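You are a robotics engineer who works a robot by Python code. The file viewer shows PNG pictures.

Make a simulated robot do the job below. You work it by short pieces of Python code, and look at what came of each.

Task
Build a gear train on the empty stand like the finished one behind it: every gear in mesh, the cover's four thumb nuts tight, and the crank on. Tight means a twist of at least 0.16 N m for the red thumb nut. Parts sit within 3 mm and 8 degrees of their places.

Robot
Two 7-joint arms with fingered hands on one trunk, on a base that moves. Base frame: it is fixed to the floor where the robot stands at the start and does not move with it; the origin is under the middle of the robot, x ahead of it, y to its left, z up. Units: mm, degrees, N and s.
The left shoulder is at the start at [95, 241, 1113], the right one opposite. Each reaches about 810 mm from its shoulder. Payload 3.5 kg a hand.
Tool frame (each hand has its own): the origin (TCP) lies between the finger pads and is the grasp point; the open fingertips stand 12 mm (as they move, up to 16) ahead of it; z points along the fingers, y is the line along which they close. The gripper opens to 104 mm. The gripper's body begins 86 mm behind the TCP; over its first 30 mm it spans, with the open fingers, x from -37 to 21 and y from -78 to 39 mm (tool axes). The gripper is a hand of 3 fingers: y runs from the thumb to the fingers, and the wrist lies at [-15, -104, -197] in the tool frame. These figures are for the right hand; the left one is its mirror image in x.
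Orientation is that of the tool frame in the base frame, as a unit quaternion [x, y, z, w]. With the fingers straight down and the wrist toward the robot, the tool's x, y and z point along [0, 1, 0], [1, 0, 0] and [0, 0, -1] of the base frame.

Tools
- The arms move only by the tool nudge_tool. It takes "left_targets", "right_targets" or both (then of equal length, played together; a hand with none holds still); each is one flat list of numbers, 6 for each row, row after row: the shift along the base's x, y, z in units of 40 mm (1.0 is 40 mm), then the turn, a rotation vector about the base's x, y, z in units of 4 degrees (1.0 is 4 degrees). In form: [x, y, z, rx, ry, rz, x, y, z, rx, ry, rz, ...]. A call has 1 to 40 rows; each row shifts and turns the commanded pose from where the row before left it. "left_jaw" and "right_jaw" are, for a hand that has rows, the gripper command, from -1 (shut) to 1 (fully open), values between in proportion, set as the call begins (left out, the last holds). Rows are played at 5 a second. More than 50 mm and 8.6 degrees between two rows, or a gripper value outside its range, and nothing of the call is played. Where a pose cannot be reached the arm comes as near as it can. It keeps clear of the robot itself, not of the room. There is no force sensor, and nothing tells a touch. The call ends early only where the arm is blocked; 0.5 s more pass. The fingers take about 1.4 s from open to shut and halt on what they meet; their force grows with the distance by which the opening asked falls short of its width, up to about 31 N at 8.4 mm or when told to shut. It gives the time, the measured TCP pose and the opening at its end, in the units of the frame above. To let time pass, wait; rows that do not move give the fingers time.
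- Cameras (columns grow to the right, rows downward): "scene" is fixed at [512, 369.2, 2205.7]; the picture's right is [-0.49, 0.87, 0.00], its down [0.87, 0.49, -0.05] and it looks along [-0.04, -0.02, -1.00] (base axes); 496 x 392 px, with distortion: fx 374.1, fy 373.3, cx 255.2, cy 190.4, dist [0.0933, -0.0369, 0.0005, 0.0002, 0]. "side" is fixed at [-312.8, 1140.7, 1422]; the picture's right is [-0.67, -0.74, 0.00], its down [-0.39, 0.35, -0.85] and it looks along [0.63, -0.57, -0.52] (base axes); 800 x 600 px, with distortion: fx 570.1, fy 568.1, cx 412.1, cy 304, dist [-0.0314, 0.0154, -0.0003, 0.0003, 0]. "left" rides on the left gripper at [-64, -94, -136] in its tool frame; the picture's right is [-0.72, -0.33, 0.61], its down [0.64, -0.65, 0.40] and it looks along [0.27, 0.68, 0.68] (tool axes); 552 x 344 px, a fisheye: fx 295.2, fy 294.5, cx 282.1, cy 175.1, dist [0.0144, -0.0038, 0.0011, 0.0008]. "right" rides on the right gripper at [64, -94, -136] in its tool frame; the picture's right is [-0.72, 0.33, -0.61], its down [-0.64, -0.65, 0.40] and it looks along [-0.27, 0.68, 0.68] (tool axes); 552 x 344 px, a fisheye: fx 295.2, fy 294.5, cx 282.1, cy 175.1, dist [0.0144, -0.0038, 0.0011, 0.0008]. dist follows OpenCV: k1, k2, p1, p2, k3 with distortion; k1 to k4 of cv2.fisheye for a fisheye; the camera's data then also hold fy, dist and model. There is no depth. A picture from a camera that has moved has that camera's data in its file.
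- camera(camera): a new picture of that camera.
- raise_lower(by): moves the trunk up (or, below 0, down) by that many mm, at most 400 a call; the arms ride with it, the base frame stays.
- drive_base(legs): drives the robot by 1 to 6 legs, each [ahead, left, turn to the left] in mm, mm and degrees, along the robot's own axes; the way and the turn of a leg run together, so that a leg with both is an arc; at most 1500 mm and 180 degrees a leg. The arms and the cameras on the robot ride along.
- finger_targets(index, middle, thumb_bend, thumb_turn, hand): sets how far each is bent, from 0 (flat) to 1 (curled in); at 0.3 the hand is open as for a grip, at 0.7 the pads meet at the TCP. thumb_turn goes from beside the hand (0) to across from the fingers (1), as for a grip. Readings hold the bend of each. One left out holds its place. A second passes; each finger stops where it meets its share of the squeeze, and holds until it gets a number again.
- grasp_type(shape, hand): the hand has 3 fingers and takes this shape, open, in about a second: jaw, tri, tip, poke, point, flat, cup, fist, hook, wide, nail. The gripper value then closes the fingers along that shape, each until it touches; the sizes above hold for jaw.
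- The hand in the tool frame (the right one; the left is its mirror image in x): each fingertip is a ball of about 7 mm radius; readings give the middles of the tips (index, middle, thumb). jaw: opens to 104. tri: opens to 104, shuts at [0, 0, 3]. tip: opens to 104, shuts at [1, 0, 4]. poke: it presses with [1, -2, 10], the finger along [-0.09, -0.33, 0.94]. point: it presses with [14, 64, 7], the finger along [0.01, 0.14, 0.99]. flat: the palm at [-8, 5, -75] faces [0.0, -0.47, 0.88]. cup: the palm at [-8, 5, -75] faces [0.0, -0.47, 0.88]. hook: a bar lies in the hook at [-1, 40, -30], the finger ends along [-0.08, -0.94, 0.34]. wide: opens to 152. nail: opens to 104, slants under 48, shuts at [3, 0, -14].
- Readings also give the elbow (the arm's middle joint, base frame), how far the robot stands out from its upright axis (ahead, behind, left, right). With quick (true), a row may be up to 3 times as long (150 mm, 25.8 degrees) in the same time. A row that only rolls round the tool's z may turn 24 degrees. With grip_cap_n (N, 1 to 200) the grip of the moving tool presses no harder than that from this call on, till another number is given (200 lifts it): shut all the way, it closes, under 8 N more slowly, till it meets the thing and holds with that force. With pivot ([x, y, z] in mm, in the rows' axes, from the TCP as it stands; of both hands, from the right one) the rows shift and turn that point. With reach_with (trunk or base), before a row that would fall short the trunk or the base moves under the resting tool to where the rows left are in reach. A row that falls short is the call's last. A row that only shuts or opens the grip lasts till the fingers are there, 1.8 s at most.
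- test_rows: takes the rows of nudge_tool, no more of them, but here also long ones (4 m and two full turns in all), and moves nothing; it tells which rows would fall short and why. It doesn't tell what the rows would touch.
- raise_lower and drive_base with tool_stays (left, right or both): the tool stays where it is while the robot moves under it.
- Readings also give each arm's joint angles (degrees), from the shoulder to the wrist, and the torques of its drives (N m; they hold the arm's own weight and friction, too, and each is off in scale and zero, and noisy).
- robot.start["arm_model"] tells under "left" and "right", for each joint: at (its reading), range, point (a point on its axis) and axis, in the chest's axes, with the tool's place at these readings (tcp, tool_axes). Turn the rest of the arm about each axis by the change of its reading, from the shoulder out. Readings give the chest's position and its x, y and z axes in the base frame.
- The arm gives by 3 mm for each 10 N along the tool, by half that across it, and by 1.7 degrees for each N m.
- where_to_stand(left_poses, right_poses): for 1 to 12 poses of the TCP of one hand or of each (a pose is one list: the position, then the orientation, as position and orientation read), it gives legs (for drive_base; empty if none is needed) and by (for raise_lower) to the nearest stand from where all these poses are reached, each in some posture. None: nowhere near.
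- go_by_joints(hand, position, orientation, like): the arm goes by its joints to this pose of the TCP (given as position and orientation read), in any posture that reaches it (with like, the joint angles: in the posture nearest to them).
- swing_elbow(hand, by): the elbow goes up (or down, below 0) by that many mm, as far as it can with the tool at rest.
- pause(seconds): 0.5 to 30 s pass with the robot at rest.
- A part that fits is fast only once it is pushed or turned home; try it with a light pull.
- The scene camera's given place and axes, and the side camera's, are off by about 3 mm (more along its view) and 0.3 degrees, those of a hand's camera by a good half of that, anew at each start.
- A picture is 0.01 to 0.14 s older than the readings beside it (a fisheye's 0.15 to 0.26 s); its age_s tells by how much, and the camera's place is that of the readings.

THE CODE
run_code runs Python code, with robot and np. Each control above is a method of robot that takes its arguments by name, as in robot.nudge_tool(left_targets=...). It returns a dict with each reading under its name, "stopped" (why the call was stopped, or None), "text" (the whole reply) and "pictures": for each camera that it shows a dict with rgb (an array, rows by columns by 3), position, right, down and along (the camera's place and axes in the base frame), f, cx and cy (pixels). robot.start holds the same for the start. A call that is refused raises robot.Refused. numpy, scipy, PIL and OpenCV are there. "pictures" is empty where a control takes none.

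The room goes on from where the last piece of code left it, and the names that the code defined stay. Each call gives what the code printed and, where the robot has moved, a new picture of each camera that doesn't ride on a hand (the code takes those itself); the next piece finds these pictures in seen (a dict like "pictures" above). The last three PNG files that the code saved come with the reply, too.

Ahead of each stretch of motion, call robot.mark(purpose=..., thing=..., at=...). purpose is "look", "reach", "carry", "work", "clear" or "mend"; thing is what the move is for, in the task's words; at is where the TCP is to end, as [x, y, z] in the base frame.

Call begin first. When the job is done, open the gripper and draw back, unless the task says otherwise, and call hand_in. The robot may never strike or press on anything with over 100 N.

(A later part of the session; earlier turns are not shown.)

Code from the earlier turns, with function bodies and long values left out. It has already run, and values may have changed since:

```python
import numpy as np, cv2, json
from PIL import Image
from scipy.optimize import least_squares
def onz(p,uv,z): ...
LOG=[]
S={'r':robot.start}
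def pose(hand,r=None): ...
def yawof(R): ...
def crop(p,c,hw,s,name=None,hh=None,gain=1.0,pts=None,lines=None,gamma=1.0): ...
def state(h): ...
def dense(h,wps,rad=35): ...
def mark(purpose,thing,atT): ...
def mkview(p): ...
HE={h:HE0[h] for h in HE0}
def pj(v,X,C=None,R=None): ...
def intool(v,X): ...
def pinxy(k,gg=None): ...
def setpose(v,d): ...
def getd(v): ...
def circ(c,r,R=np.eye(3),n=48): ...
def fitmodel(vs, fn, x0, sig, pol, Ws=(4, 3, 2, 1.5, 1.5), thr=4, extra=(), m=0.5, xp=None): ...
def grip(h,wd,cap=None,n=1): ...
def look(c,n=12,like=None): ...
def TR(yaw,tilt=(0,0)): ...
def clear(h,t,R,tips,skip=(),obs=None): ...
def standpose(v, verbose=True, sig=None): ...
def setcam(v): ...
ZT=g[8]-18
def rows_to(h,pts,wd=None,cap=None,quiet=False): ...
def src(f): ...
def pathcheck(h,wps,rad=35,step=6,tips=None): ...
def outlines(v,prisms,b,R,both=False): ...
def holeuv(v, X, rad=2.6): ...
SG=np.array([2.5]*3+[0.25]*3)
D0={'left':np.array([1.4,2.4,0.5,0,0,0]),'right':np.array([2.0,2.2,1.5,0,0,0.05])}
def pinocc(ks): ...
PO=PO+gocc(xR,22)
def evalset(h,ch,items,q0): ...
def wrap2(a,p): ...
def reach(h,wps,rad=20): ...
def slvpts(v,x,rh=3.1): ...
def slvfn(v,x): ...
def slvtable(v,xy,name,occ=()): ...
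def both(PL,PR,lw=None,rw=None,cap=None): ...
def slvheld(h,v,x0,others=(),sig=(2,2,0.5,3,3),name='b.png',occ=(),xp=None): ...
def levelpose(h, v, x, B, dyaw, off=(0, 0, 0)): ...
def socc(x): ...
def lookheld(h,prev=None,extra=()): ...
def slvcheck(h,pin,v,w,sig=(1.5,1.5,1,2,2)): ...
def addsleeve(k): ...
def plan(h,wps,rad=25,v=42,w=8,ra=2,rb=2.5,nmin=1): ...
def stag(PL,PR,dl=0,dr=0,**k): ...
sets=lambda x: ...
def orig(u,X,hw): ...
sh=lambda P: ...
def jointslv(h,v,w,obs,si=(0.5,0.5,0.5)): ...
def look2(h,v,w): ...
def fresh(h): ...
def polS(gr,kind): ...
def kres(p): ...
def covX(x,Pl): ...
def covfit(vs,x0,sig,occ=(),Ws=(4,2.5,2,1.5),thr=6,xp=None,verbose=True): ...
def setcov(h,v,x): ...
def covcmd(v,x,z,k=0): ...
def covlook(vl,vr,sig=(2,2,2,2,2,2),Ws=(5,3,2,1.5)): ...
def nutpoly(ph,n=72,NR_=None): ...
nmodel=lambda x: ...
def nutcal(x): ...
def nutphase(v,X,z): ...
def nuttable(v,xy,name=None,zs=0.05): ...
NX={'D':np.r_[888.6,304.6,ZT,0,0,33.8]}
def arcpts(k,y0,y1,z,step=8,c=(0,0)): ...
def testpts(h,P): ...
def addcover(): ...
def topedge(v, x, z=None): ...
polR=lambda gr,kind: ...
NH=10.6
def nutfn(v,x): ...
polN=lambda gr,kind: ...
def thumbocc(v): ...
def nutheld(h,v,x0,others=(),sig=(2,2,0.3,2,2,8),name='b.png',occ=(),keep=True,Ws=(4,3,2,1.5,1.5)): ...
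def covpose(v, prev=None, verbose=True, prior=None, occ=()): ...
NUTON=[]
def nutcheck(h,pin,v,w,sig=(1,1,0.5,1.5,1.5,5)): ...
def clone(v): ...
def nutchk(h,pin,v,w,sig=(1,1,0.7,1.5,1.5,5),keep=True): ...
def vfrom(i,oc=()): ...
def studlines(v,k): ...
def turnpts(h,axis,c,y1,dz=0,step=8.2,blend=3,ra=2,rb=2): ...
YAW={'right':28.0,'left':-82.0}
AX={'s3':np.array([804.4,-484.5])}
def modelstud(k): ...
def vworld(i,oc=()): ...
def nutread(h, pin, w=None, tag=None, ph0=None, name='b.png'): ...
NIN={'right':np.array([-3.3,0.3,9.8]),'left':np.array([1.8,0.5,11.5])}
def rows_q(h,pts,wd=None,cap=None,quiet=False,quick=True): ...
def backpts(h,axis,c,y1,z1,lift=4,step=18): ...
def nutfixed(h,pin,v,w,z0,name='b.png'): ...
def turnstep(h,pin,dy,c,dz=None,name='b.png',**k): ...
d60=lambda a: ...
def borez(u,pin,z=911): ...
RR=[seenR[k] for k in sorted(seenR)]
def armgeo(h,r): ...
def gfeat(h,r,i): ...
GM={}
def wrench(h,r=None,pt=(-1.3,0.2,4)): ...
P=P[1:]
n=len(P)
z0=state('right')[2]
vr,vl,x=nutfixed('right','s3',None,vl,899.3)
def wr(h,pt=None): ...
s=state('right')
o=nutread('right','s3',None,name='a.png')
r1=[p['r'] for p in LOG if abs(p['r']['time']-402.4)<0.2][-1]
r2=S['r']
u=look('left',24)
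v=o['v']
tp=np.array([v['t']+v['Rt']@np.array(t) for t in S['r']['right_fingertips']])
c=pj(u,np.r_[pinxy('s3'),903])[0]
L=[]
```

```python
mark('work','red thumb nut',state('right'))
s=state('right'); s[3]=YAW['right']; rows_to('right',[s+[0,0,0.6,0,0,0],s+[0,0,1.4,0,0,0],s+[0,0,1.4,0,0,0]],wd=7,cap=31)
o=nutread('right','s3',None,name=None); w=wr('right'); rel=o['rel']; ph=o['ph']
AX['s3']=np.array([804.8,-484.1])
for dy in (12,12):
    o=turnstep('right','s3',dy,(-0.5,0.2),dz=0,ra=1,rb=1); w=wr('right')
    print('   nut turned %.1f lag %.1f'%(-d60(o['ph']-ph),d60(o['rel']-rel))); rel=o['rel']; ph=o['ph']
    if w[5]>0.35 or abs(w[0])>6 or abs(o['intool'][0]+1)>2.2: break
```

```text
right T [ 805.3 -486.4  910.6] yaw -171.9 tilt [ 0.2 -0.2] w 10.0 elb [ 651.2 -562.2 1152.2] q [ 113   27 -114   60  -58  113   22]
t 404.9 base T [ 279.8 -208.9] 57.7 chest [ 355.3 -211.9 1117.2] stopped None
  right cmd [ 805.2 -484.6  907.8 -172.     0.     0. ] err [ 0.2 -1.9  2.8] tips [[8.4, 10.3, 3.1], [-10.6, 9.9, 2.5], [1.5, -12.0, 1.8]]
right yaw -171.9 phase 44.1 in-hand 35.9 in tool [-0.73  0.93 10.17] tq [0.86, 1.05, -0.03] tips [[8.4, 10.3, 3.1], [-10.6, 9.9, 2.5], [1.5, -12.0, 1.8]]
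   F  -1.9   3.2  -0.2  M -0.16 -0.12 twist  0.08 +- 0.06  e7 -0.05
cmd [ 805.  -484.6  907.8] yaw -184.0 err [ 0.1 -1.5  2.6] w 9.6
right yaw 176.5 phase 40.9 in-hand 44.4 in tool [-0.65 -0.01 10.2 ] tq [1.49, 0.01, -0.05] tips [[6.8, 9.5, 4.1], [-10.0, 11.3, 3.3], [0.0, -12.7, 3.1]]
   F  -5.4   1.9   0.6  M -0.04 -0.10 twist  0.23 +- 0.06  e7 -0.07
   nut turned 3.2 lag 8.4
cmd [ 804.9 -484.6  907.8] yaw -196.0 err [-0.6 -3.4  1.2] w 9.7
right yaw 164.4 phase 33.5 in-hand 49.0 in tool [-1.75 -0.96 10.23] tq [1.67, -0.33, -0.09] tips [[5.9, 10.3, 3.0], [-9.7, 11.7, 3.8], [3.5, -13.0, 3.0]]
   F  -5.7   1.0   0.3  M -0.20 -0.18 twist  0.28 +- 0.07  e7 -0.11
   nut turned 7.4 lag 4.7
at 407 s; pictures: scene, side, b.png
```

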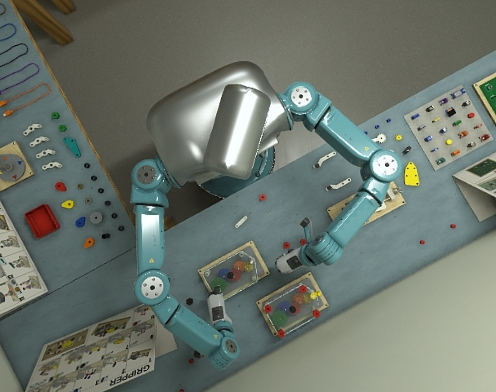

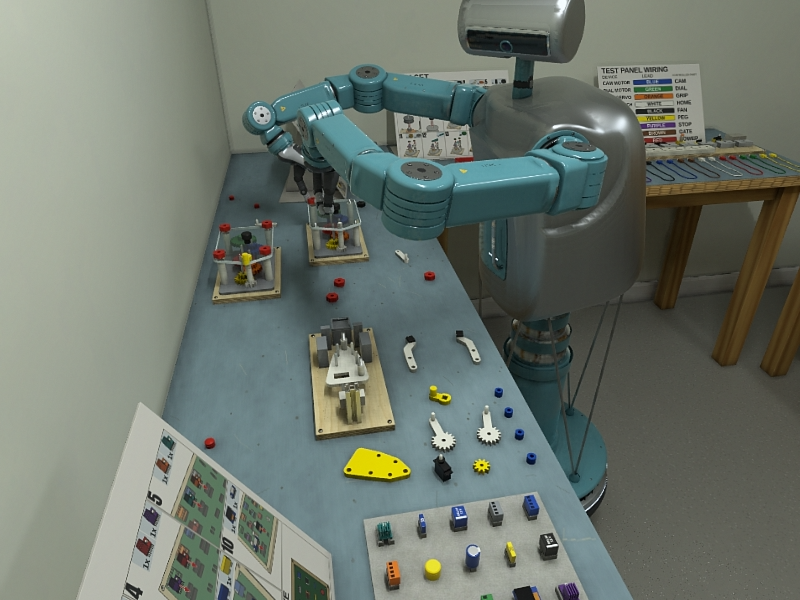

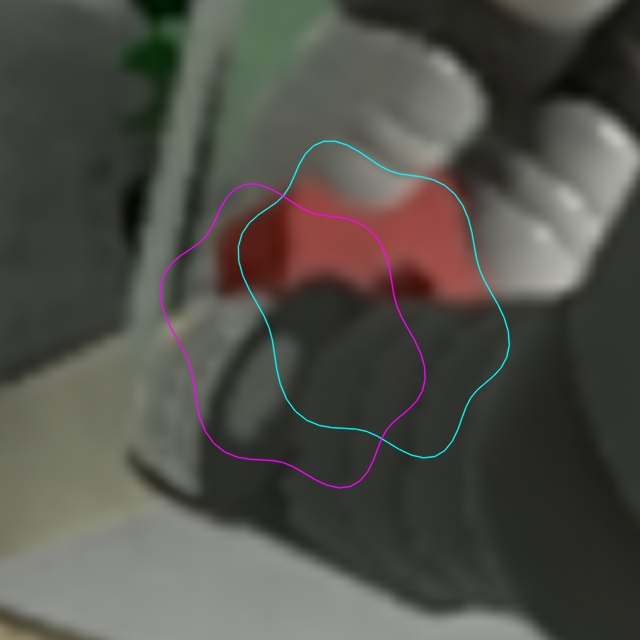

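```python
seenR={round(p['r']['time'],2):p['r'] for p in LOG if 'right_joint torques' in p['r']}
for k in sorted(seenR):
    if k>300: print(k,seenR[k]['left_grip_width'],seenR[k]['left_fingertips'])
u=look('left',24); u['occ']=vl['occ']; setpose(u,getd(vl)); standpose(u,sig=SG)
Image.fromarray(u['p']['rgb']).resize((1104,688)).save('b.png')
crop(u['p'],pj(u,np.r_[pinxy('s3'),903])[0],34,14,'a.png',gamma=0.8);
```

```text
301.5 15.1 [[-7.6, 14.1, 4.0], [10.7, 13.1, 3.9], [0.3, -18.6, 2.1]]
306.0 15.9 [[-6.2, 13.6, 3.9], [10.7, 13.1, 3.9], [0.5, -17.9, 3.1]]
306.9 15.9 [[-6.2, 13.6, 3.9], [10.7, 13.1, 3.9], [0.5, -17.9, 3.1]]
308.3 15.9 [[-6.2, 13.6, 3.9], [10.7, 13.1, 3.9], [0.5, -17.9, 3.1]]
313.4 15.8 [[-6.2, 13.6, 3.9], [12.3, 12.4, 2.7], [0.5, -17.9, 3.1]]
316.8 15.8 [[-6.9, 13.4, 4.1], [10.3, 12.8, 2.9], [0.5, -17.9, 3.1]]
318.9 15.8 [[-6.9, 13.4, 4.1], [10.3, 12.8, 2.9], [0.5, -17.9, 3.1]]
325.1 15.9 [[-6.0, 13.8, 4.0], [10.3, 12.8, 2.9], [0.5, -17.9, 3.1]]
326.6 15.3 [[-6.0, 13.8, 4.0], [11.6, 11.6, 4.1], [-0.9, -18.6, 3.3]]
332.0 15.7 [[-6.0, 13.8, 4.0], [11.3, 12.9, 4.2], [0.3, -18.3, 2.7]]
334.9 16.2 [[-6.0, 13.8, 4.0], [12.3, 11.6, 2.5], [0.5, -19.0, 3.0]]
337.5 13.3 [[-6.0, 13.8, 4.0], [11.5, 12.2, 3.6], [0.4, -19.1, 4.4]]
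343.5 13.1 [[-6.6, 14.7, 4.7], [10.6, 14.2, 3.5], [-1.1, -18.4, 3.8]]
345.1 13.1 [[-6.6, 14.7, 4.7], [10.6, 14.2, 3.5], [-1.1, -18.4, 3.8]]
348.0 13.1 [[-6.6, 14.7, 4.7], [10.6, 14.2, 3.5], [0.1, -18.2, 4.0]]
349.9 13.0 [[-6.6, 14.7, 4.7], [10.6, 14.2, 3.5], [0.1, -18.2, 4.0]]
351.9 13.1 [[-6.6, 14.7, 4.7], [10.6, 14.2, 3.5], [-1.2, -17.8, 4.2]]
353.6 13.1 [[-6.6, 14.7, 4.7], [10.6, 14.2, 3.5], [-1.2, -17.8, 4.2]]
354.9 13.0 [[-6.6, 14.7, 4.7], [10.6, 14.2, 3.5], [-0.5, -17.8, 3.9]]
357.9 13.1 [[-6.6, 14.7, 4.7], [10.6, 14.2, 3.5], [-0.5, -17.8, 3.9]]
360.1 13.1 [[-6.6, 14.7, 4.7], [10.6, 14.2, 3.5], [-0.5, -17.8, 3.9]]
365.8 13.1 [[-6.6, 14.7, 4.7], [10.6, 14.2, 3.5], [-0.5, -17.8, 3.9]]
367.1 13.1 [[-6.6, 14.7, 4.7], [10.6, 14.2, 3.5], [-0.5, -17.8, 3.9]]
370.0 13.1 [[-6.6, 14.7, 4.7], [10.6, 14.2, 3.5], [-0.5, -17.8, 3.9]]
372.0 13.1 [[-6.6, 14.7, 4.7], [10.6, 14.2, 3.5], [-0.5, -17.8, 3.9]]
373.9 13.1 [[-6.6, 14.7, 4.7], [10.6, 14.2, 3.5], [-0.5, -17.8, 3.9]]
375.8 13.1 [[-6.6, 14.7, 4.7], [10.6, 14.2, 3.5], [-0.5, -17.8, 3.9]]
377.8 13.1 [[-6.6, 14.7, 4.7], [10.6, 14.2, 3.5], [-0.5, -17.8, 3.9]]
378.9 13.1 [[-6.6, 14.7, 4.7], [10.6, 14.2, 3.5], [-0.5, -17.8, 3.9]]
384.8 13.1 [[-6.6, 14.7, 4.7], [10.6, 14.2, 3.5], [-0.5, -17.8, 3.9]]
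386.1 13.1 [[-6.6, 14.7, 4.7], [10.6, 14.2, 3.5], [-0.5, -17.8, 3.9]]
388.8 13.1 [[-6.6, 14.7, 4.7], [10.6, 14.2, 3.5], [-0.5, -17.8, 3.9]]
390.8 13.1 [[-6.6, 14.7, 4.7], [10.6, 14.2, 3.5], [-0.5, -17.8, 3.9]]
392.3 13.1 [[-6.6, 14.7, 4.7], [10.6, 14.2, 3.5], [-0.5, -17.8, 3.9]]
394.1 13.1 [[-6.6, 14.7, 4.7], [10.6, 14.2, 3.5], [-0.5, -17.8, 3.9]]
395.5 13.1 [[-6.6, 14.7, 4.7], [10.6, 14.2, 3.5], [-0.5, -17.8, 3.9]]
397.0 13.1 [[-6.6, 14.7, 4.7], [10.6, 14.2, 3.5], [-0.5, -17.8, 3.9]]
398.6 13.1 [[-6.6, 14.7, 4.7], [10.6, 14.2, 3.5], [-0.5, -17.8, 3.9]]
399.7 15.3 [[-5.7, 14.3, 4.8], [10.6, 14.2, 3.5], [-0.4, -17.7, 2.8]]
402.4 15.4 [[-5.7, 14.3, 4.8], [10.6, 14.2, 3.5], [-0.4, -17.7, 2.8]]
403.1 14.7 [[-5.4, 14.0, 4.7], [11.1, 12.4, 3.4], [0.3, -14.6, 2.7]]
404.9 0.1 [[-6.3, 0.5, 3.5], [11.1, 0.4, 1.6], [0.5, -1.3, 0.5]]
405.9 0.1 [[-6.3, 0.5, 3.5], [11.1, 0.4, 1.6], [2.5, -0.3, 1.2]]
406.8 0.1 [[-6.3, 0.5, 3.5], [11.1, 0.4, 1.6], [2.5, -0.3, 1.2]]
left stand fit [ 2.2   1.79 -0.23  0.1   0.13 -0.09] +- [0.34 0.3  0.58] n 317 med 0.12 tcp [ 775.86 -217.07  984.67]
a.png origin (229, 63) scale 14
at 407 s; pictures: b.png, a.png
```

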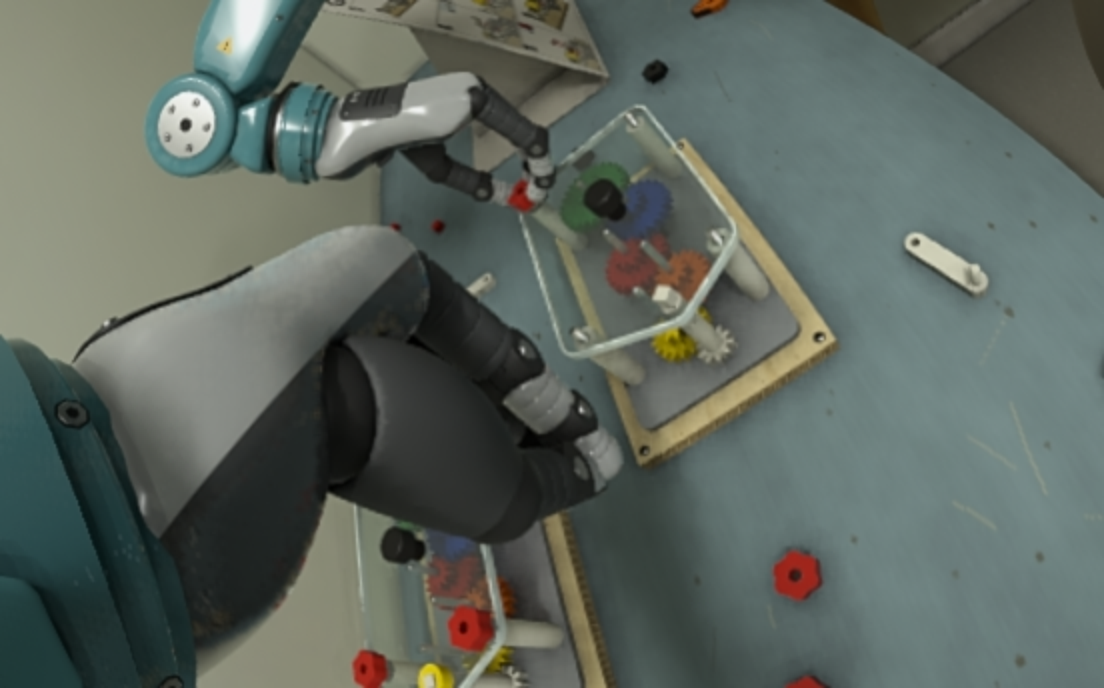

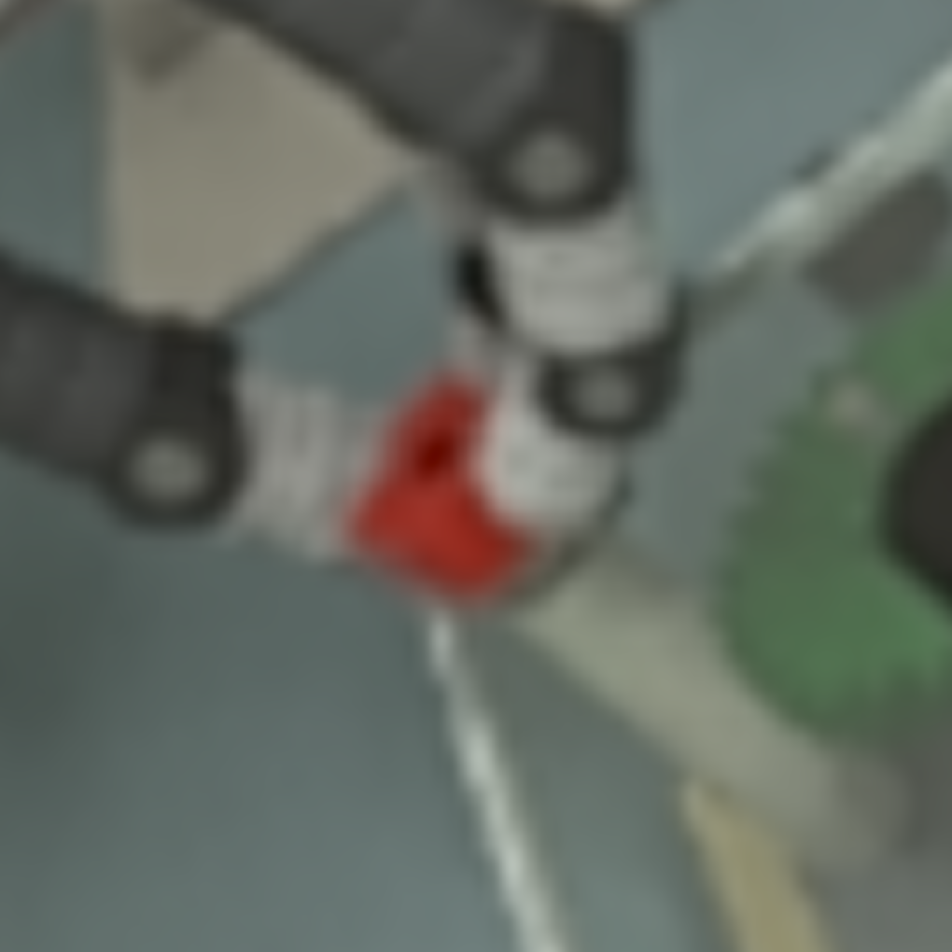

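```python
s=state('right'); s[3]=YAW['right']; rows_to('right',[s+[0,0,0.3,0,0,0],s+[0,0,0.6,0,0,0]],wd=34,cap=22)
o=nutread('right','s3',None,name='a.png'); wr('right')
vr,vl,x=nutfixed('right','s3',None,vl,899.3); print(borez(vl,'s3',910))
```

```text
right T [ 804.2 -484.   911. ] yaw 164.2 tilt [-0.   0.1] w 35.4 elb [ 642.9 -583.2 1146.8] q [ 112   30 -112   57  -50  109   41]
t 408.3 base T [ 279.8 -208.9] 57.7 chest [ 355.4 -212.4 1117.1] stopped None
  right cmd [ 804.9 -484.6  908.4  164.     0.     0. ] err [-0.7  0.6  2.6] tips [[6.3, 23.9, 3.8], [-10.2, 24.1, 3.5], [-0.4, -24.8, 3.4]]
right yaw 164.3 phase 4.6 in-hand 20.3 in tool [-0.1  -0.5  10.61] tq [0.29, 0.45, -0.01] tips [[6.3, 23.9, 3.8], [-10.2, 24.1, 3.5], [-0.4, -24.8, 3.4]]
   F   0.6   0.4   1.2  M -0.09 -0.12 twist  0.04 +- 0.07  e7 -0.03
right stand fit [ 1.74  2.04 -0.11 -0.08  0.07 -0.02] +- [0.2  0.18 0.51] n 167 med 0.10 tcp [ 805.89 -481.95  910.89]
left stand fit [ 2.25  1.79 -0.37  0.08  0.11 -0.05] +- [0.34 0.28 0.57] n 318 med 0.12 tcp [ 775.96 -216.21  984.63]
nut [ 806.   -481.44  899.56   -0.57   -0.22    4.17] +- [0.09 0.09 0.08 0.37 0.39 0.61] (228, 0.24) [114, 114] | in tool [-0.54  0.01 11.33] top [-0.61  0.11  0.73]
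phase 4.2 in-hand 19.9 pin-nut [ 0.  -0.4] axis in cmd frame [ 805.  -484.1]
(np.float64(899.45), np.float64(-0.43))
at 408 s; pictures: scene, side, a.png, b.png
```

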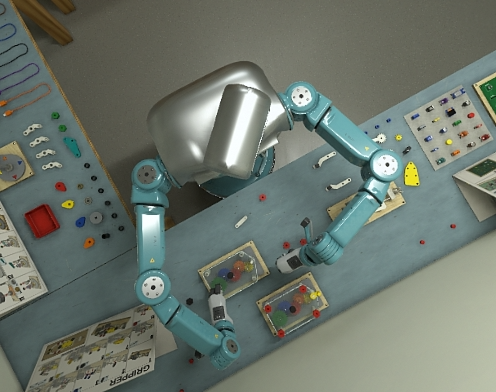

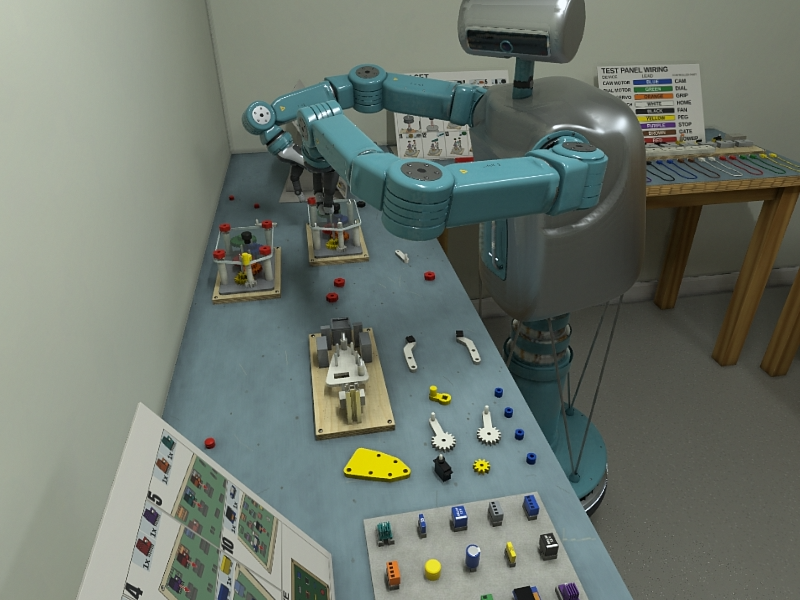

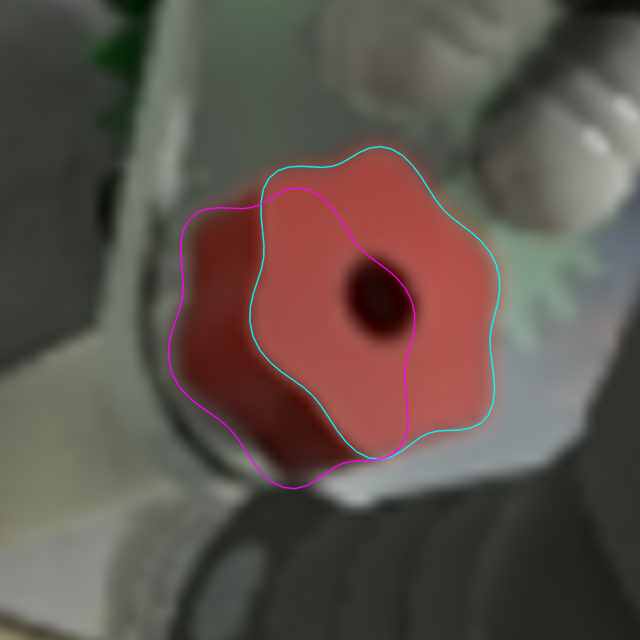

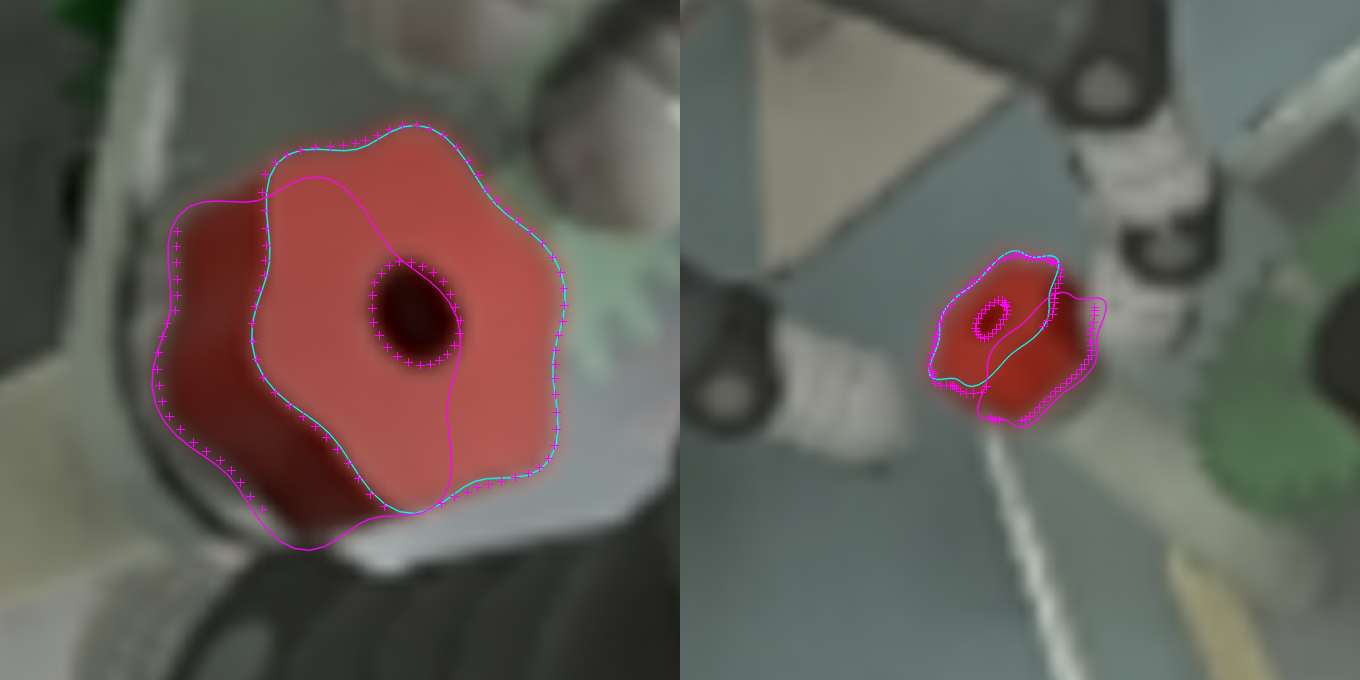

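```python
seenR={round(p['r']['time'],2):p['r'] for p in LOG if 'right_joint torques' in p['r']}; RR=[seenR[k] for k in sorted(seenR)]
def gall(h,r):
    P,A,RL,T,Rt=armgeo(h,r); F=np.zeros((7,21))
    for i in range(7):
        for k in range(i,7): F[i,3*k:3*k+3]=np.cross(RL[k].T,[0,0,1.])@A[i]
    return F
def jac6(h,r,pt):
    P,A,RL,T,Rt=armgeo(h,r); X=T+Rt@np.array(pt)/1000; return np.c_[np.cross(A,X-P)@Rt,A@Rt]
def calib(h,free,runs=(),sd=None,tw0=0.03):
    F=np.array([gall(h,r) for r in free]); Y=np.array([r[h+'_joint torques'] for r in free]); sd=GM[h+'sd'] if sd is None else sd
    Fr=[gall(h,r) for r in runs]; Jr=[jac6(h,r,(-2,0.2,4)) for r in runs]; Yr=[np.array(r[h+'_joint torques']) for r in runs]
    m0=np.linalg.solve(np.einsum('nij,nik->jk',F/sd[:,None],F/sd[:,None])+1e-2*np.eye(21),np.einsum('nij,ni->j',F/sd[:,None],Y/sd))
    def res(p):
        m,s,o,tw=p[:21],p[21:28],p[28:35],p[35]; e=((Y-o)/s-F@m)/sd; e=e/(1+e**2/6)**0.25; out=[e.ravel(),(s-1)/0.06,m/30,[(tw-tw0)/0.1]]
        for f,J,y in zip(Fr,Jr,Yr):
            b=((y-o)/s-f@m-J[:,5]*tw)/sd; Aa=np.r_[J[:,:5]/sd[:,None],np.diag(1/np.array([30,30,30,0.06,0.06]))]; bb=np.r_[b,np.zeros(5)]; out.append(bb-Aa@np.linalg.lstsq(Aa,bb,rcond=None)[0])
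        return np.concatenate(out)
    r=least_squares(res,np.r_[m0,np.ones(7),np.zeros(7),tw0]); p=r.x; C=np.sqrt(np.diag(np.linalg.inv(r.jac.T@r.jac)))
    e=(Y-p[28:35])/p[21:28]-F@p[:21]; sdn=1.48*np.median(np.abs(e),0)
    with np.printoptions(precision=3): print(h,'scale',p[21:28],'+-',C[21:28],'\n off',p[28:35],'run twist',p[35],'+-',C[35],'\n sd',sdn,np.std(e,0))
    return dict(m=p[:21],s=p[21:28],o=p[28:35],sd=np.maximum(sdn,0.025))
def freeset(h):
    u={}
    for r in RR:
        if r['time']<307.5 or h=='left' or r['right_grip_width']>30: u[tuple(np.round(np.array(r[h+'_joint angles'])/2))]=r
    return list(u.values())
runs=[r for r in RR if 310<r['time']<390 and r['right_grip_width']<30 and round(r['time']) not in (327,345,355,367,386)]
CAL={'right':calib('right',freeset('right'),runs),'left':calib('left',freeset('left'))}
CAL['right']=calib('right',freeset('right'),runs,sd=CAL['right']['sd'])
def wrench(h,r=None,pt=(-1.3,0.2,4),mp=0.08):
    r=r or S['r']; c=CAL[h]; e=(np.array(r[h+'_joint torques'])-c['o'])/c['s']-gall(h,r)@c['m']; J=jac6(h,r,pt); sd=c['sd']*1.1; pr=np.array([30,30,30,mp,mp,2])
    Aa=np.r_[J/sd[:,None],np.diag(1/pr)]; w=np.linalg.lstsq(Aa,np.r_[e/sd,np.zeros(6)],rcond=None)[0]; return w,np.sqrt(np.diag(np.linalg.inv(Aa.T@Aa))),e
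for r in RR:
    if r['time']>305:
        w,C,e=wrench('right',r); print('%.0f yaw %4.0f w %.0f  F %5.1f %5.1f %5.1f M %5.2f %5.2f twist %5.2f +- %.2f'%(r['time'],yawof(pose('right',r)[1]),r['right_grip_width'],*w,C[5]))
```

```text
right scale [1.27  1.247 1.175 1.155 1.222 1.212 1.148] +- [0.035 0.041 0.038 0.037 0.04  0.048 0.051] 
 off [ 2.29   0.159 -0.019  0.233 -0.239  0.005 -0.012] run twist 0.05748738237116922 +- 0.013403279320718236 
 sd [0.206 0.42  0.129 0.128 0.052 0.037 0.026] [0.275 0.339 0.256 0.147 0.101 0.068 0.028]
left scale [1.303 1.188 1.26  1.134 1.207 1.184 1.13 ] +- [0.04  0.04  0.047 0.041 0.053 0.052 0.057] 
 off [-1.021 -1.642 -0.858  0.28  -0.239 -0.068  0.051] run twist 0.03 +- 0.1 
 sd [0.276 0.368 0.145 0.191 0.055 0.063 0.038] [0.598 0.27  0.323 0.192 0.077 0.101 0.03 ]
right scale [1.259 1.257 1.207 1.165 1.235 1.242 1.188] +- [0.034 0.04  0.038 0.037 0.039 0.048 0.05 ] 
 off [ 2.759  0.176  0.082  0.236 -0.229 -0.002 -0.013] run twist 0.05750472631981012 +- 0.011802061426341968 
 sd [0.214 0.403 0.123 0.124 0.052 0.036 0.026] [0.281 0.322 0.25  0.145 0.1   0.066 0.027]
306 yaw   28 w 15  F  -0.1   0.2   0.1 M -0.00  0.03 twist -0.00 +- 0.06
307 yaw   28 w 15  F   0.2   0.5   0.2 M  0.01 -0.03 twist  0.03 +- 0.06
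308 yaw   28 w 15  F   0.5  -3.0   2.0 M -0.01 -0.02 twist  0.01 +- 0.06
313 yaw -152 w 16  F  -1.7  -0.4   0.1 M -0.02 -0.02 twist  0.08 +- 0.05
317 yaw   98 w 16  F   2.1  -1.5  -0.6 M -0.01 -0.02 twist  0.04 +- 0.05
319 yaw   44 w 15  F   2.2  -1.3   0.5 M -0.02 -0.02 twist  0.05 +- 0.06
325 yaw   32 w 43  F  -0.2  -0.2  -0.6 M  0.03  0.04 twist -0.02 +- 0.06
327 yaw   32 w 16  F  -0.4   0.4   0.5 M -0.02 -0.01 twist  0.02 +- 0.06
332 yaw -152 w 17  F  -3.3   1.3  -0.5 M  0.00  0.04 twist  0.03 +- 0.05
335 yaw  118 w 17  F  -2.1   3.0  -1.5 M -0.01  0.00 twist  0.05 +- 0.05
338 yaw   46 w 17  F  -1.8   0.2  -3.0 M -0.01 -0.04 twist  0.02 +- 0.06
344 yaw   15 w 41  F   0.1   0.0   0.2 M  0.02  0.04 twist -0.04 +- 0.05
345 yaw   15 w 15  F  -1.2  -1.2  -0.4 M -0.03 -0.09 twist  0.06 +- 0.05
348 yaw  -75 w 13  F  -6.3  -1.2  -0.8 M  0.01 -0.05 twist  0.10 +- 0.05
350 yaw -120 w 14  F  -8.0  -0.6  -0.1 M  0.02  0.04 twist  0.03 +- 0.05
352 yaw -165 w 14  F  -6.2   1.6  -0.8 M -0.04 -0.05 twist  0.06 +- 0.05
354 yaw -165 w 34  F  -0.1  -0.1  -0.5 M  0.03  0.04 twist -0.02 +- 0.05
355 yaw -165 w 16  F  -0.0   2.1  -1.1 M  0.01  0.05 twist  0.04 +- 0.05
358 yaw  105 w 16  F   2.5   0.8  -1.5 M  0.00 -0.01 twist  0.03 +- 0.05
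360 yaw   46 w 16  F   2.1  -1.0   0.1 M -0.00 -0.05 twist  0.10 +- 0.06
366 yaw  -10 w 41  F   0.2  -0.0   0.1 M -0.01 -0.02 twist  0.05 +- 0.05
367 yaw  -10 w 17  F  -1.1   1.6  -2.0 M  0.07  0.02 twist  0.00 +- 0.05
370 yaw -100 w 16  F  -3.4   1.7  -0.7 M -0.02 -0.03 twist  0.07 +- 0.05
372 yaw -150 w 16  F  -1.9   3.5  -1.4 M -0.01 -0.04 twist  0.09 +- 0.05
374 yaw  160 w 16  F  -0.9   3.9  -0.9 M  0.04  0.01 twist  0.05 +- 0.05
376 yaw  110 w 16  F   0.0   3.2  -1.1 M  0.01 -0.02 twist  0.10 +- 0.05
378 yaw   60 w 16  F  -2.1   0.7  -1.7 M -0.01 -0.01 twist  0.04 +- 0.06
379 yaw   45 w 16  F  -0.3  -0.1  -1.9 M -0.02 -0.04 twist  0.06 +- 0.06
385 yaw  -12 w 41  F  -0.6   0.1   0.1 M  0.08  0.01 twist -0.03 +- 0.05
386 yaw  -12 w 18  F  -0.9   0.9  -1.8 M  0.04  0.01 twist -0.01 +- 0.05
389 yaw  -92 w 17  F  -0.1   1.4  -0.2 M  0.02 -0.07 twist  0.09 +- 0.05
391 yaw -137 w 17  F  -1.0   3.0  -0.9 M -0.01 -0.06 twist  0.05 +- 0.05
392 yaw -162 w 16  F  -0.7   3.6  -1.8 M  0.02  0.04 twist  0.09 +- 0.05
394 yaw  163 w 16  F   0.4   1.6  -2.2 M -0.04 -0.02 twist  0.04 +- 0.05
396 yaw  128 w 16  F  -0.6   3.2  -1.8 M -0.12 -0.05 twist  0.12 +- 0.05
397 yaw  101 w 16  F  -0.8   3.3  -1.9 M  0.02 -0.02 twist  0.22 +- 0.05
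399 yaw   73 w 9  F  -8.9  -6.0  -0.5 M  0.02 -0.01 twist  0.00 +- 0.06
400 yaw   72 w 42  F  -0.0   0.1   0.0 M  0.01  0.02 twist -0.04 +- 0.06
402 yaw -172 w 42  F   0.2   0.4   0.1 M -0.01  0.03 twist -0.06 +- 0.05
403 yaw -172 w 43  F   0.2  -0.1   0.0 M -0.02 -0.03 twist  0.04 +- 0.05
405 yaw -172 w 10  F  -1.8   2.5  -1.1 M -0.03 -0.02 twist  0.01 +- 0.05
406 yaw  176 w 10  F  -4.7   1.4  -0.3 M  0.01 -0.00 twist  0.13 +- 0.05
407 yaw  164 w 10  F  -5.1   0.9  -0.7 M -0.05 -0.05 twist  0.15 +- 0.05
408 yaw  164 w 35  F   0.0   0.2   0.1 M -0.00 -0.02 twist -0.02 +- 0.05
at 408 s; pictures: none, as the robot has not moved
```

```python
for h in CAL:
    k=np.mean(CAL[h]['s']); CAL[h]['s']=CAL[h]['s']/k; CAL[h]['m']=CAL[h]['m']*k; CAL[h]['sd']=CAL[h]['sd']*k
def tipc(h):
    T=np.array(S['r'][h+'_fingertips'])[:,:2]; A=2*(T[1:]-T[0]); c=np.linalg.solve(A,(T[1:]**2).sum(1)-(T[0]**2).sum()); return c,np.linalg.norm(T[0]-c)
mark('work','red thumb nut',state('right'))
grip('right',10.0,cap=24); print(tipc('right')); o=nutread('right','s3',None,name='a.png'); w=wr('right'); rel=o['rel']; ph=o['ph']
if tipc('right')[1]>15.5:
    o=turnstep('right','s3',12,(-0.7,0.2),dz=0,ra=1,rb=1); w=wr('right'); print(tipc('right'))
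    print('   nut turned %.1f lag %.1f'%(-d60(o['ph']-ph),d60(o['rel']-rel))); rel=o['rel']; ph=o['ph']
```

```text
right T [ 805.  -485.2  911.2] yaw 164.1 tilt [-0.1  0.2] w 17.9 elb [ 642.9 -583.2 1146.8] q [ 111   30 -112   57  -50  109   41]
t 409.6 base T [ 279.8 -208.9] 57.7 chest [ 355.4 -212.5 1117.1] stopped None
tips [[6.6, 15.1, 3.0], [-11.3, 13.8, 2.6], [1.9, -16.2, 2.1]] bend [0.65, 0.65, 0.62, 1.0]
(array([-1.3,  0.3]), np.float64(16.798365653041266))
right yaw 164.2 phase 4.7 in-hand 20.5 in tool [-1.27  0.25 10.39] tq [0.72, 0.62, -0.03] tips [[6.6, 15.1, 3.0], [-11.3, 13.8, 2.6], [1.9, -16.2, 2.1]]
   F  -1.3   2.0  -1.1  M  0.02  0.02 twist -0.06 +- 0.05  e7 -0.05
cmd [ 804.6 -484.8  908.4] yaw -208.0 err [-0.9 -1.8  0.7] w 17.2
right yaw 152.2 phase 4.2 in-hand 31.9 in tool [-1.12 -0.11 10.41] tq [1.31, 0.08, -0.01] tips [[7.3, 13.5, 3.3], [-10.4, 13.8, 3.6], [-0.2, -15.7, 2.5]]
   F  -3.3   3.2   0.0  M  0.02 -0.01 twist  0.08 +- 0.05  e7 -0.03
(array([-1.8,  0.3]), np.float64(16.04585136798095))
   nut turned 0.5 lag 11.4
at 411 s; pictures: scene, side, a.png, b.png
```

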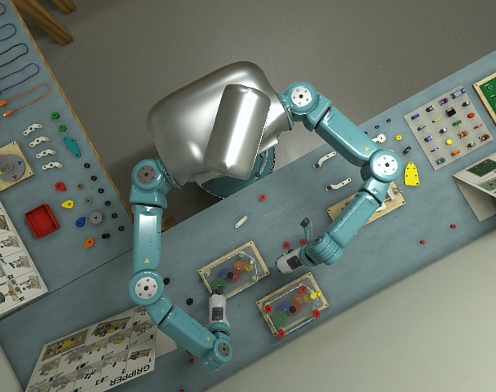

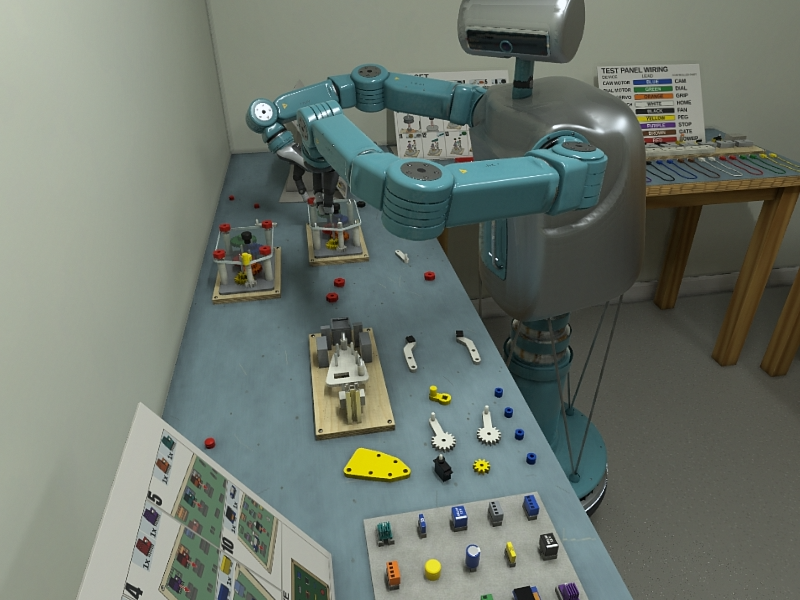

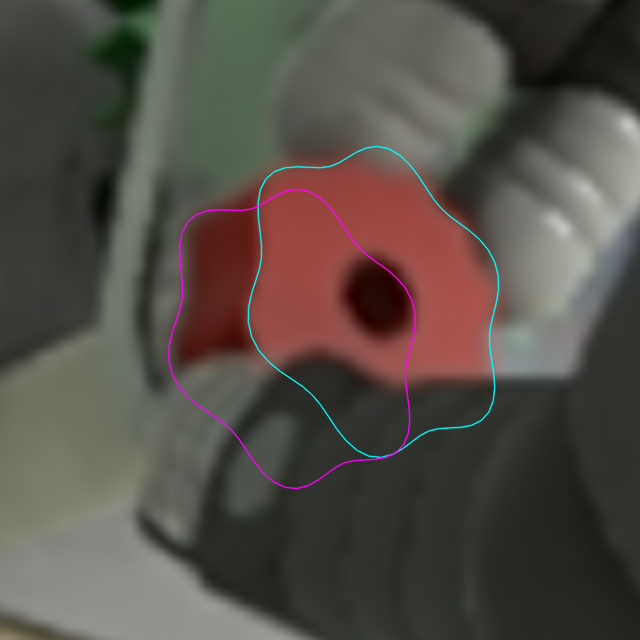

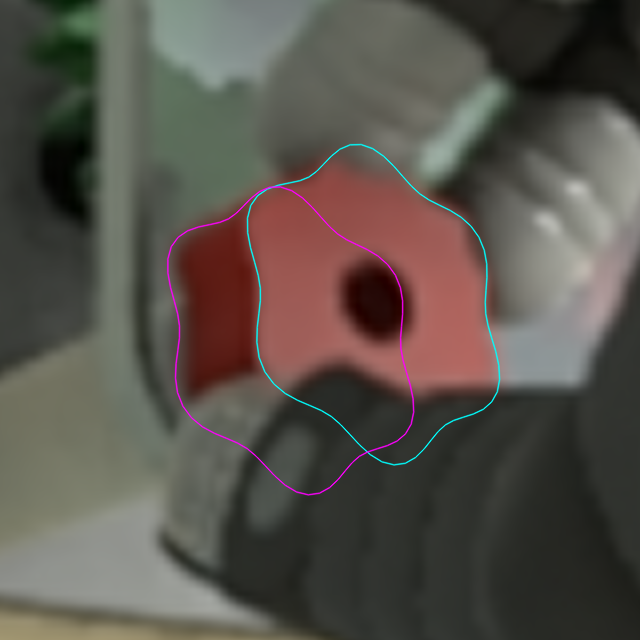

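```python
for dy in (9,9):
    o=turnstep('right','s3',dy,(-0.7,0.2),dz=0,ra=1,rb=1); w=wr('right'); print(tipc('right'))
    print('   nut turned %.1f lag %.1f'%(-d60(o['ph']-ph),d60(o['rel']-rel))); rel=o['rel']; ph=o['ph']
    if w[5]>0.26 or abs(w[0])>6 or abs(o['intool'][0]+1)>2.0: break
```

```text
cmd [ 804.5 -484.8  908.4] yaw -217.0 err [-0.1 -1.9  4. ] w 16.6
right yaw 143.3 phase 2.0 in-hand 38.7 in tool [-2.23  0.11 10.36] tq [1.49, -0.45, -0.01] tips [[6.0, 14.4, 2.9], [-11.2, 14.7, 3.6], [-3.4, -15.6, 1.5]]
   F  -4.8   1.4  -1.6  M -0.07 -0.05 twist  0.20 +- 0.05  e7 -0.03
(array([-2.8,  0.7]), np.float64(16.307267352873822))
   nut turned 2.2 lag 6.8
cmd [ 804.4 -484.7  908.4] yaw -226.0 err [-1.7 -2.2  2.6] w 16.6
right yaw 134.5 phase 6.2 in-hand 51.7 in tool [-3.33  0.13 10.44] tq [1.86, -0.92, 0.02] tips [[5.8, 13.4, 2.8], [-11.9, 15.3, 3.5], [-3.4, -15.6, 1.5]]
   F  -6.8   2.8  -2.0  M -0.06 -0.00 twist  0.26 +- 0.05  e7 -0.00
(array([-4.5,  0.7]), np.float64(16.35066943432061))
   nut turned -4.2 lag 13.0
at 412 s; pictures: scene, side, b.png
```

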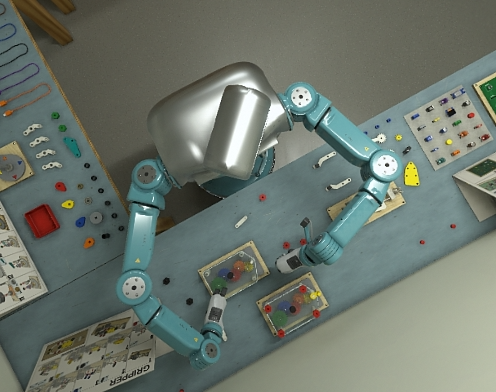

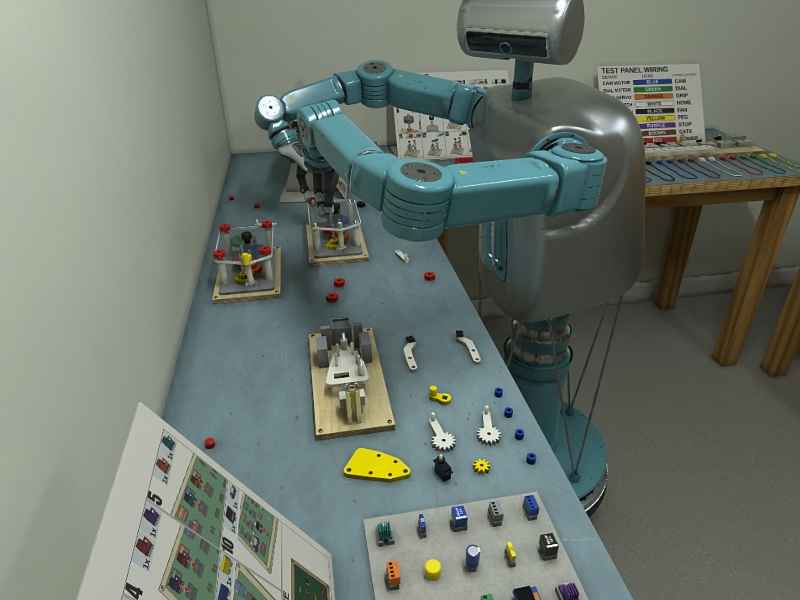

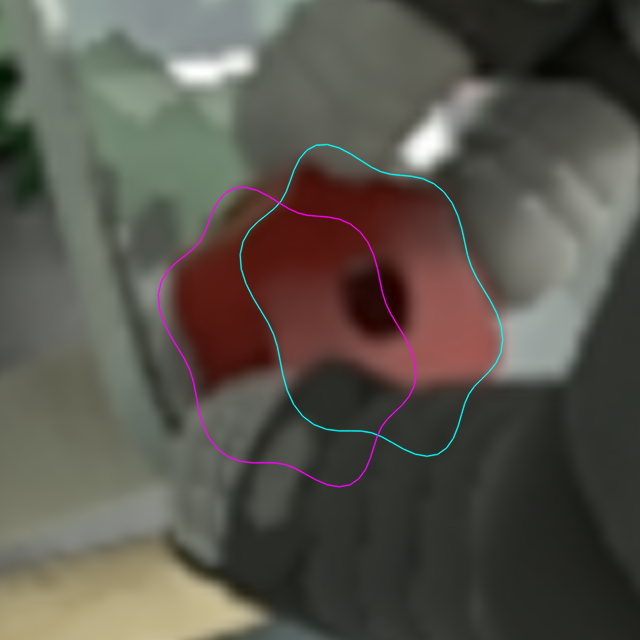

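```python
NUTON.append('s3'); NB=2.7
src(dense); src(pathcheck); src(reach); print(NX)
def nuttable(v,xy,name=None,zs=0.05):
    zb=ZT+NB; X=onz(v,holeuv(v,np.r_[xy,zb+NH],3.3),zb+NH); X=onz(v,holeuv(v,X,3.3),zb+NH); ph=nutphase(v,X,zb+NH)
    x,sd_,ms,q=fitmodel([v],nutfn,np.r_[X[:2],zb,0,0,ph],(2,2,zs,0.1,0.1,10),polN,extra=thumbocc(v) if v['cam'] in HE else [],m=-2.5,Ws=(4,3,2,1.5,1.5),thr=6); pr_,b,R=nmodel(x)
    print('hole',np.round(X,1),'fit',np.round(x,1),q,'in tool',intool(v,b) if v['cam'] in HE else '')
    if name: crop(v['p'],pj(v,b+[0,0,6])[0],40,11,name,gamma=0.8,lines=outlines(v,pr_,b,R,True))
    return x
for i in (8,16,20):
    u=mkview(LOG[i]); setcam(u); u['occ']=list(PO); setpose(u,D0[u['cam']]); nuttable(u,[569.7,-186.4])
XD=onz(vl,np.array([797/2,575/2]),ZT+13.3); print(XD); xD=nuttable(vl,XD[:2],'a.png')
```

```text
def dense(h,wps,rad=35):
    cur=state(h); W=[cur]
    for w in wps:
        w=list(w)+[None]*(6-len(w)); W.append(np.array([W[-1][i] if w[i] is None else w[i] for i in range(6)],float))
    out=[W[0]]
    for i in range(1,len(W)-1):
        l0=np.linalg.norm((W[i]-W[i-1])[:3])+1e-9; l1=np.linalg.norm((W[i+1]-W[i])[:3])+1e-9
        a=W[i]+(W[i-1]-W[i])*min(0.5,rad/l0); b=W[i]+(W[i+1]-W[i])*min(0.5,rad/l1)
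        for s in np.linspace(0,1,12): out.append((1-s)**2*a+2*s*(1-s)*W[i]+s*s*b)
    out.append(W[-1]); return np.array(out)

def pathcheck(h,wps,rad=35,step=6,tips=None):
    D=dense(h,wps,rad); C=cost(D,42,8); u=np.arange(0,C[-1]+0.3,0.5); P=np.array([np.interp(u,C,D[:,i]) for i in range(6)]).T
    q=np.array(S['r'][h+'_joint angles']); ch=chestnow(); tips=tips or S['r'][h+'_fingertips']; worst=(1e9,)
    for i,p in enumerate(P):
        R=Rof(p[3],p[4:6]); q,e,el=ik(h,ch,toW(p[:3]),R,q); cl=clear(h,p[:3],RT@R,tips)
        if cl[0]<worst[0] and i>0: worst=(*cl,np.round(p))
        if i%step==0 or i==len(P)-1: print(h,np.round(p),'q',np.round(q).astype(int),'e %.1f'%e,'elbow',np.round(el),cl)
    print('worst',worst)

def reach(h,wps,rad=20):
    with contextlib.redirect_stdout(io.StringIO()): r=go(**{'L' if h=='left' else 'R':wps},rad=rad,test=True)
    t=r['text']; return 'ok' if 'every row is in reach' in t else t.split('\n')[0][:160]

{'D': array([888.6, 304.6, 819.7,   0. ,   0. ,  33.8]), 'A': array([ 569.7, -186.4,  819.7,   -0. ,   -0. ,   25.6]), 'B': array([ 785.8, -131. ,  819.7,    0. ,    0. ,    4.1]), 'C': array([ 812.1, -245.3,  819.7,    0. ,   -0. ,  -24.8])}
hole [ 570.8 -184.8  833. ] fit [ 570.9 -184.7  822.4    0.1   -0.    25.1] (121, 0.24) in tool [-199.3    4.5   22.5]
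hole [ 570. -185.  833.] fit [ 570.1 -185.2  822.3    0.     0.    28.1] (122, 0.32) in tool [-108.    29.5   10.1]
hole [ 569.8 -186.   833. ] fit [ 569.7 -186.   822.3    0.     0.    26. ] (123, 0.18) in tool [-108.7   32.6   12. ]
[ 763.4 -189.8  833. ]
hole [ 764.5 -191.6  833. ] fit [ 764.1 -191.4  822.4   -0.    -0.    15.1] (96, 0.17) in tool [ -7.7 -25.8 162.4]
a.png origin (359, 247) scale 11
at 412 s; pictures: a.png
```

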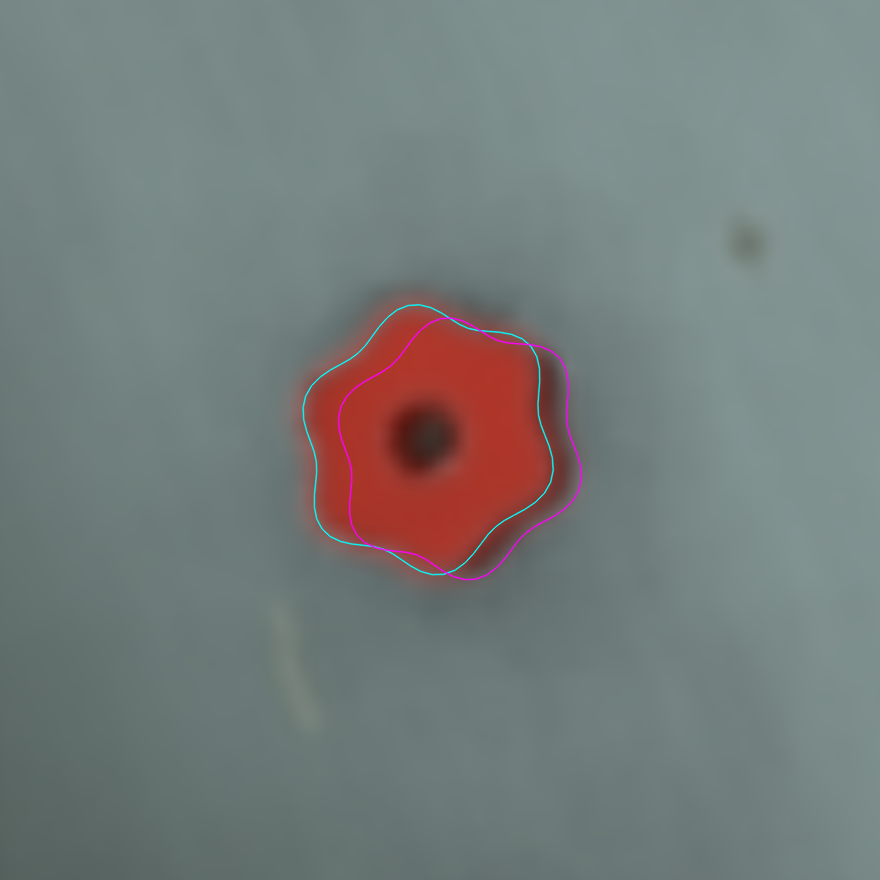

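```python
NX['D']=xD; NX['A']=np.array([569.9,-185.7,822.4,0,0,26]); NX['B']=np.array([782.5,-131.4,822.4,0,0,1.7])
def dense(h,wps,rad=35):
    cur=state(h)
    if abs((YAW.get(h,cur[3])-cur[3]+180)%360-180)<1: cur[3]=YAW[h]
    W=[cur]
    for w in wps:
        w=list(w)+[None]*(6-len(w)); W.append(np.array([W[-1][i] if w[i] is None else w[i] for i in range(6)],float))
    out=[W[0]]
    for i in range(1,len(W)-1):
        l0=np.linalg.norm((W[i]-W[i-1])[:3])+1e-9; l1=np.linalg.norm((W[i+1]-W[i])[:3])+1e-9
        a=W[i]+(W[i-1]-W[i])*min(0.5,rad/l0); b=W[i]+(W[i+1]-W[i])*min(0.5,rad/l1)
        for s in np.linspace(0,1,12): out.append((1-s)**2*a+2*s*(1-s)*W[i]+s*s*b)
    out.append(W[-1]); return np.array(out)
s=state('right')
hovA=np.r_[NX['A'][:2]-[2,2.3]-(TR(24)@[-1,0.3,0])[:2],856,24,0,0]
wps=[(s[0],s[1],945,-218),(700,-470,972,-95),(600,-320,945,-5),(hovA[0],hovA[1],895,22),hovA]
P=plan('right',wps,rad=30,v=40,w=15,ra=3,rb=3); s[3]=YAW['right']; P=np.r_[[s],P]; print(len(P)); print(testpts('right',P))
print(np.abs(np.diff(P,axis=0)).max(0))
tips=[[6.3,26,3.8],[-10.5,26,3.5],[0,-27,3.2]]
for p in P[2::2]: print(np.round(p[:4]),clear('right',p[:3],TR(p[3]),tips))
```

```text
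23
right hand would fall short: row 15, 16, 17, 18, 19, 20, 21, 22, 23 (row 15: joint 4 at its end (1 is at the shoulder); short by 16.0 mm and 8.0 degrees; the last pose is in reach with the trunk moved by 200.0 mm; with reach_with 
[16.6 36.2 20.9 14.9  0.   0. ]
[ 801. -484.  937. -216.] (31.2, 's3')
[ 778. -481.  952. -187.] (37.0, 's3')
[ 753. -478.  958. -158.] (45.0, 's4')
[ 728. -474.  965. -128.] (49.2, 'knob')
[ 702. -464.  969.  -98.] (55.5, 's4')
[ 670. -426.  964.  -68.] (65.1, 's4')
[ 637. -376.  955.  -39.] (71.6, 's1')
[ 604. -323.  945.   -9.] (75.8, 's1')
[ 583. -251.  919.    9.] (116.2, 's1')
[ 568. -189.  885.   22.] (173.8, 's1')
[ 567. -187.  856.   24.] (174.6, 's1')
at 412 s; pictures: scene, side
```

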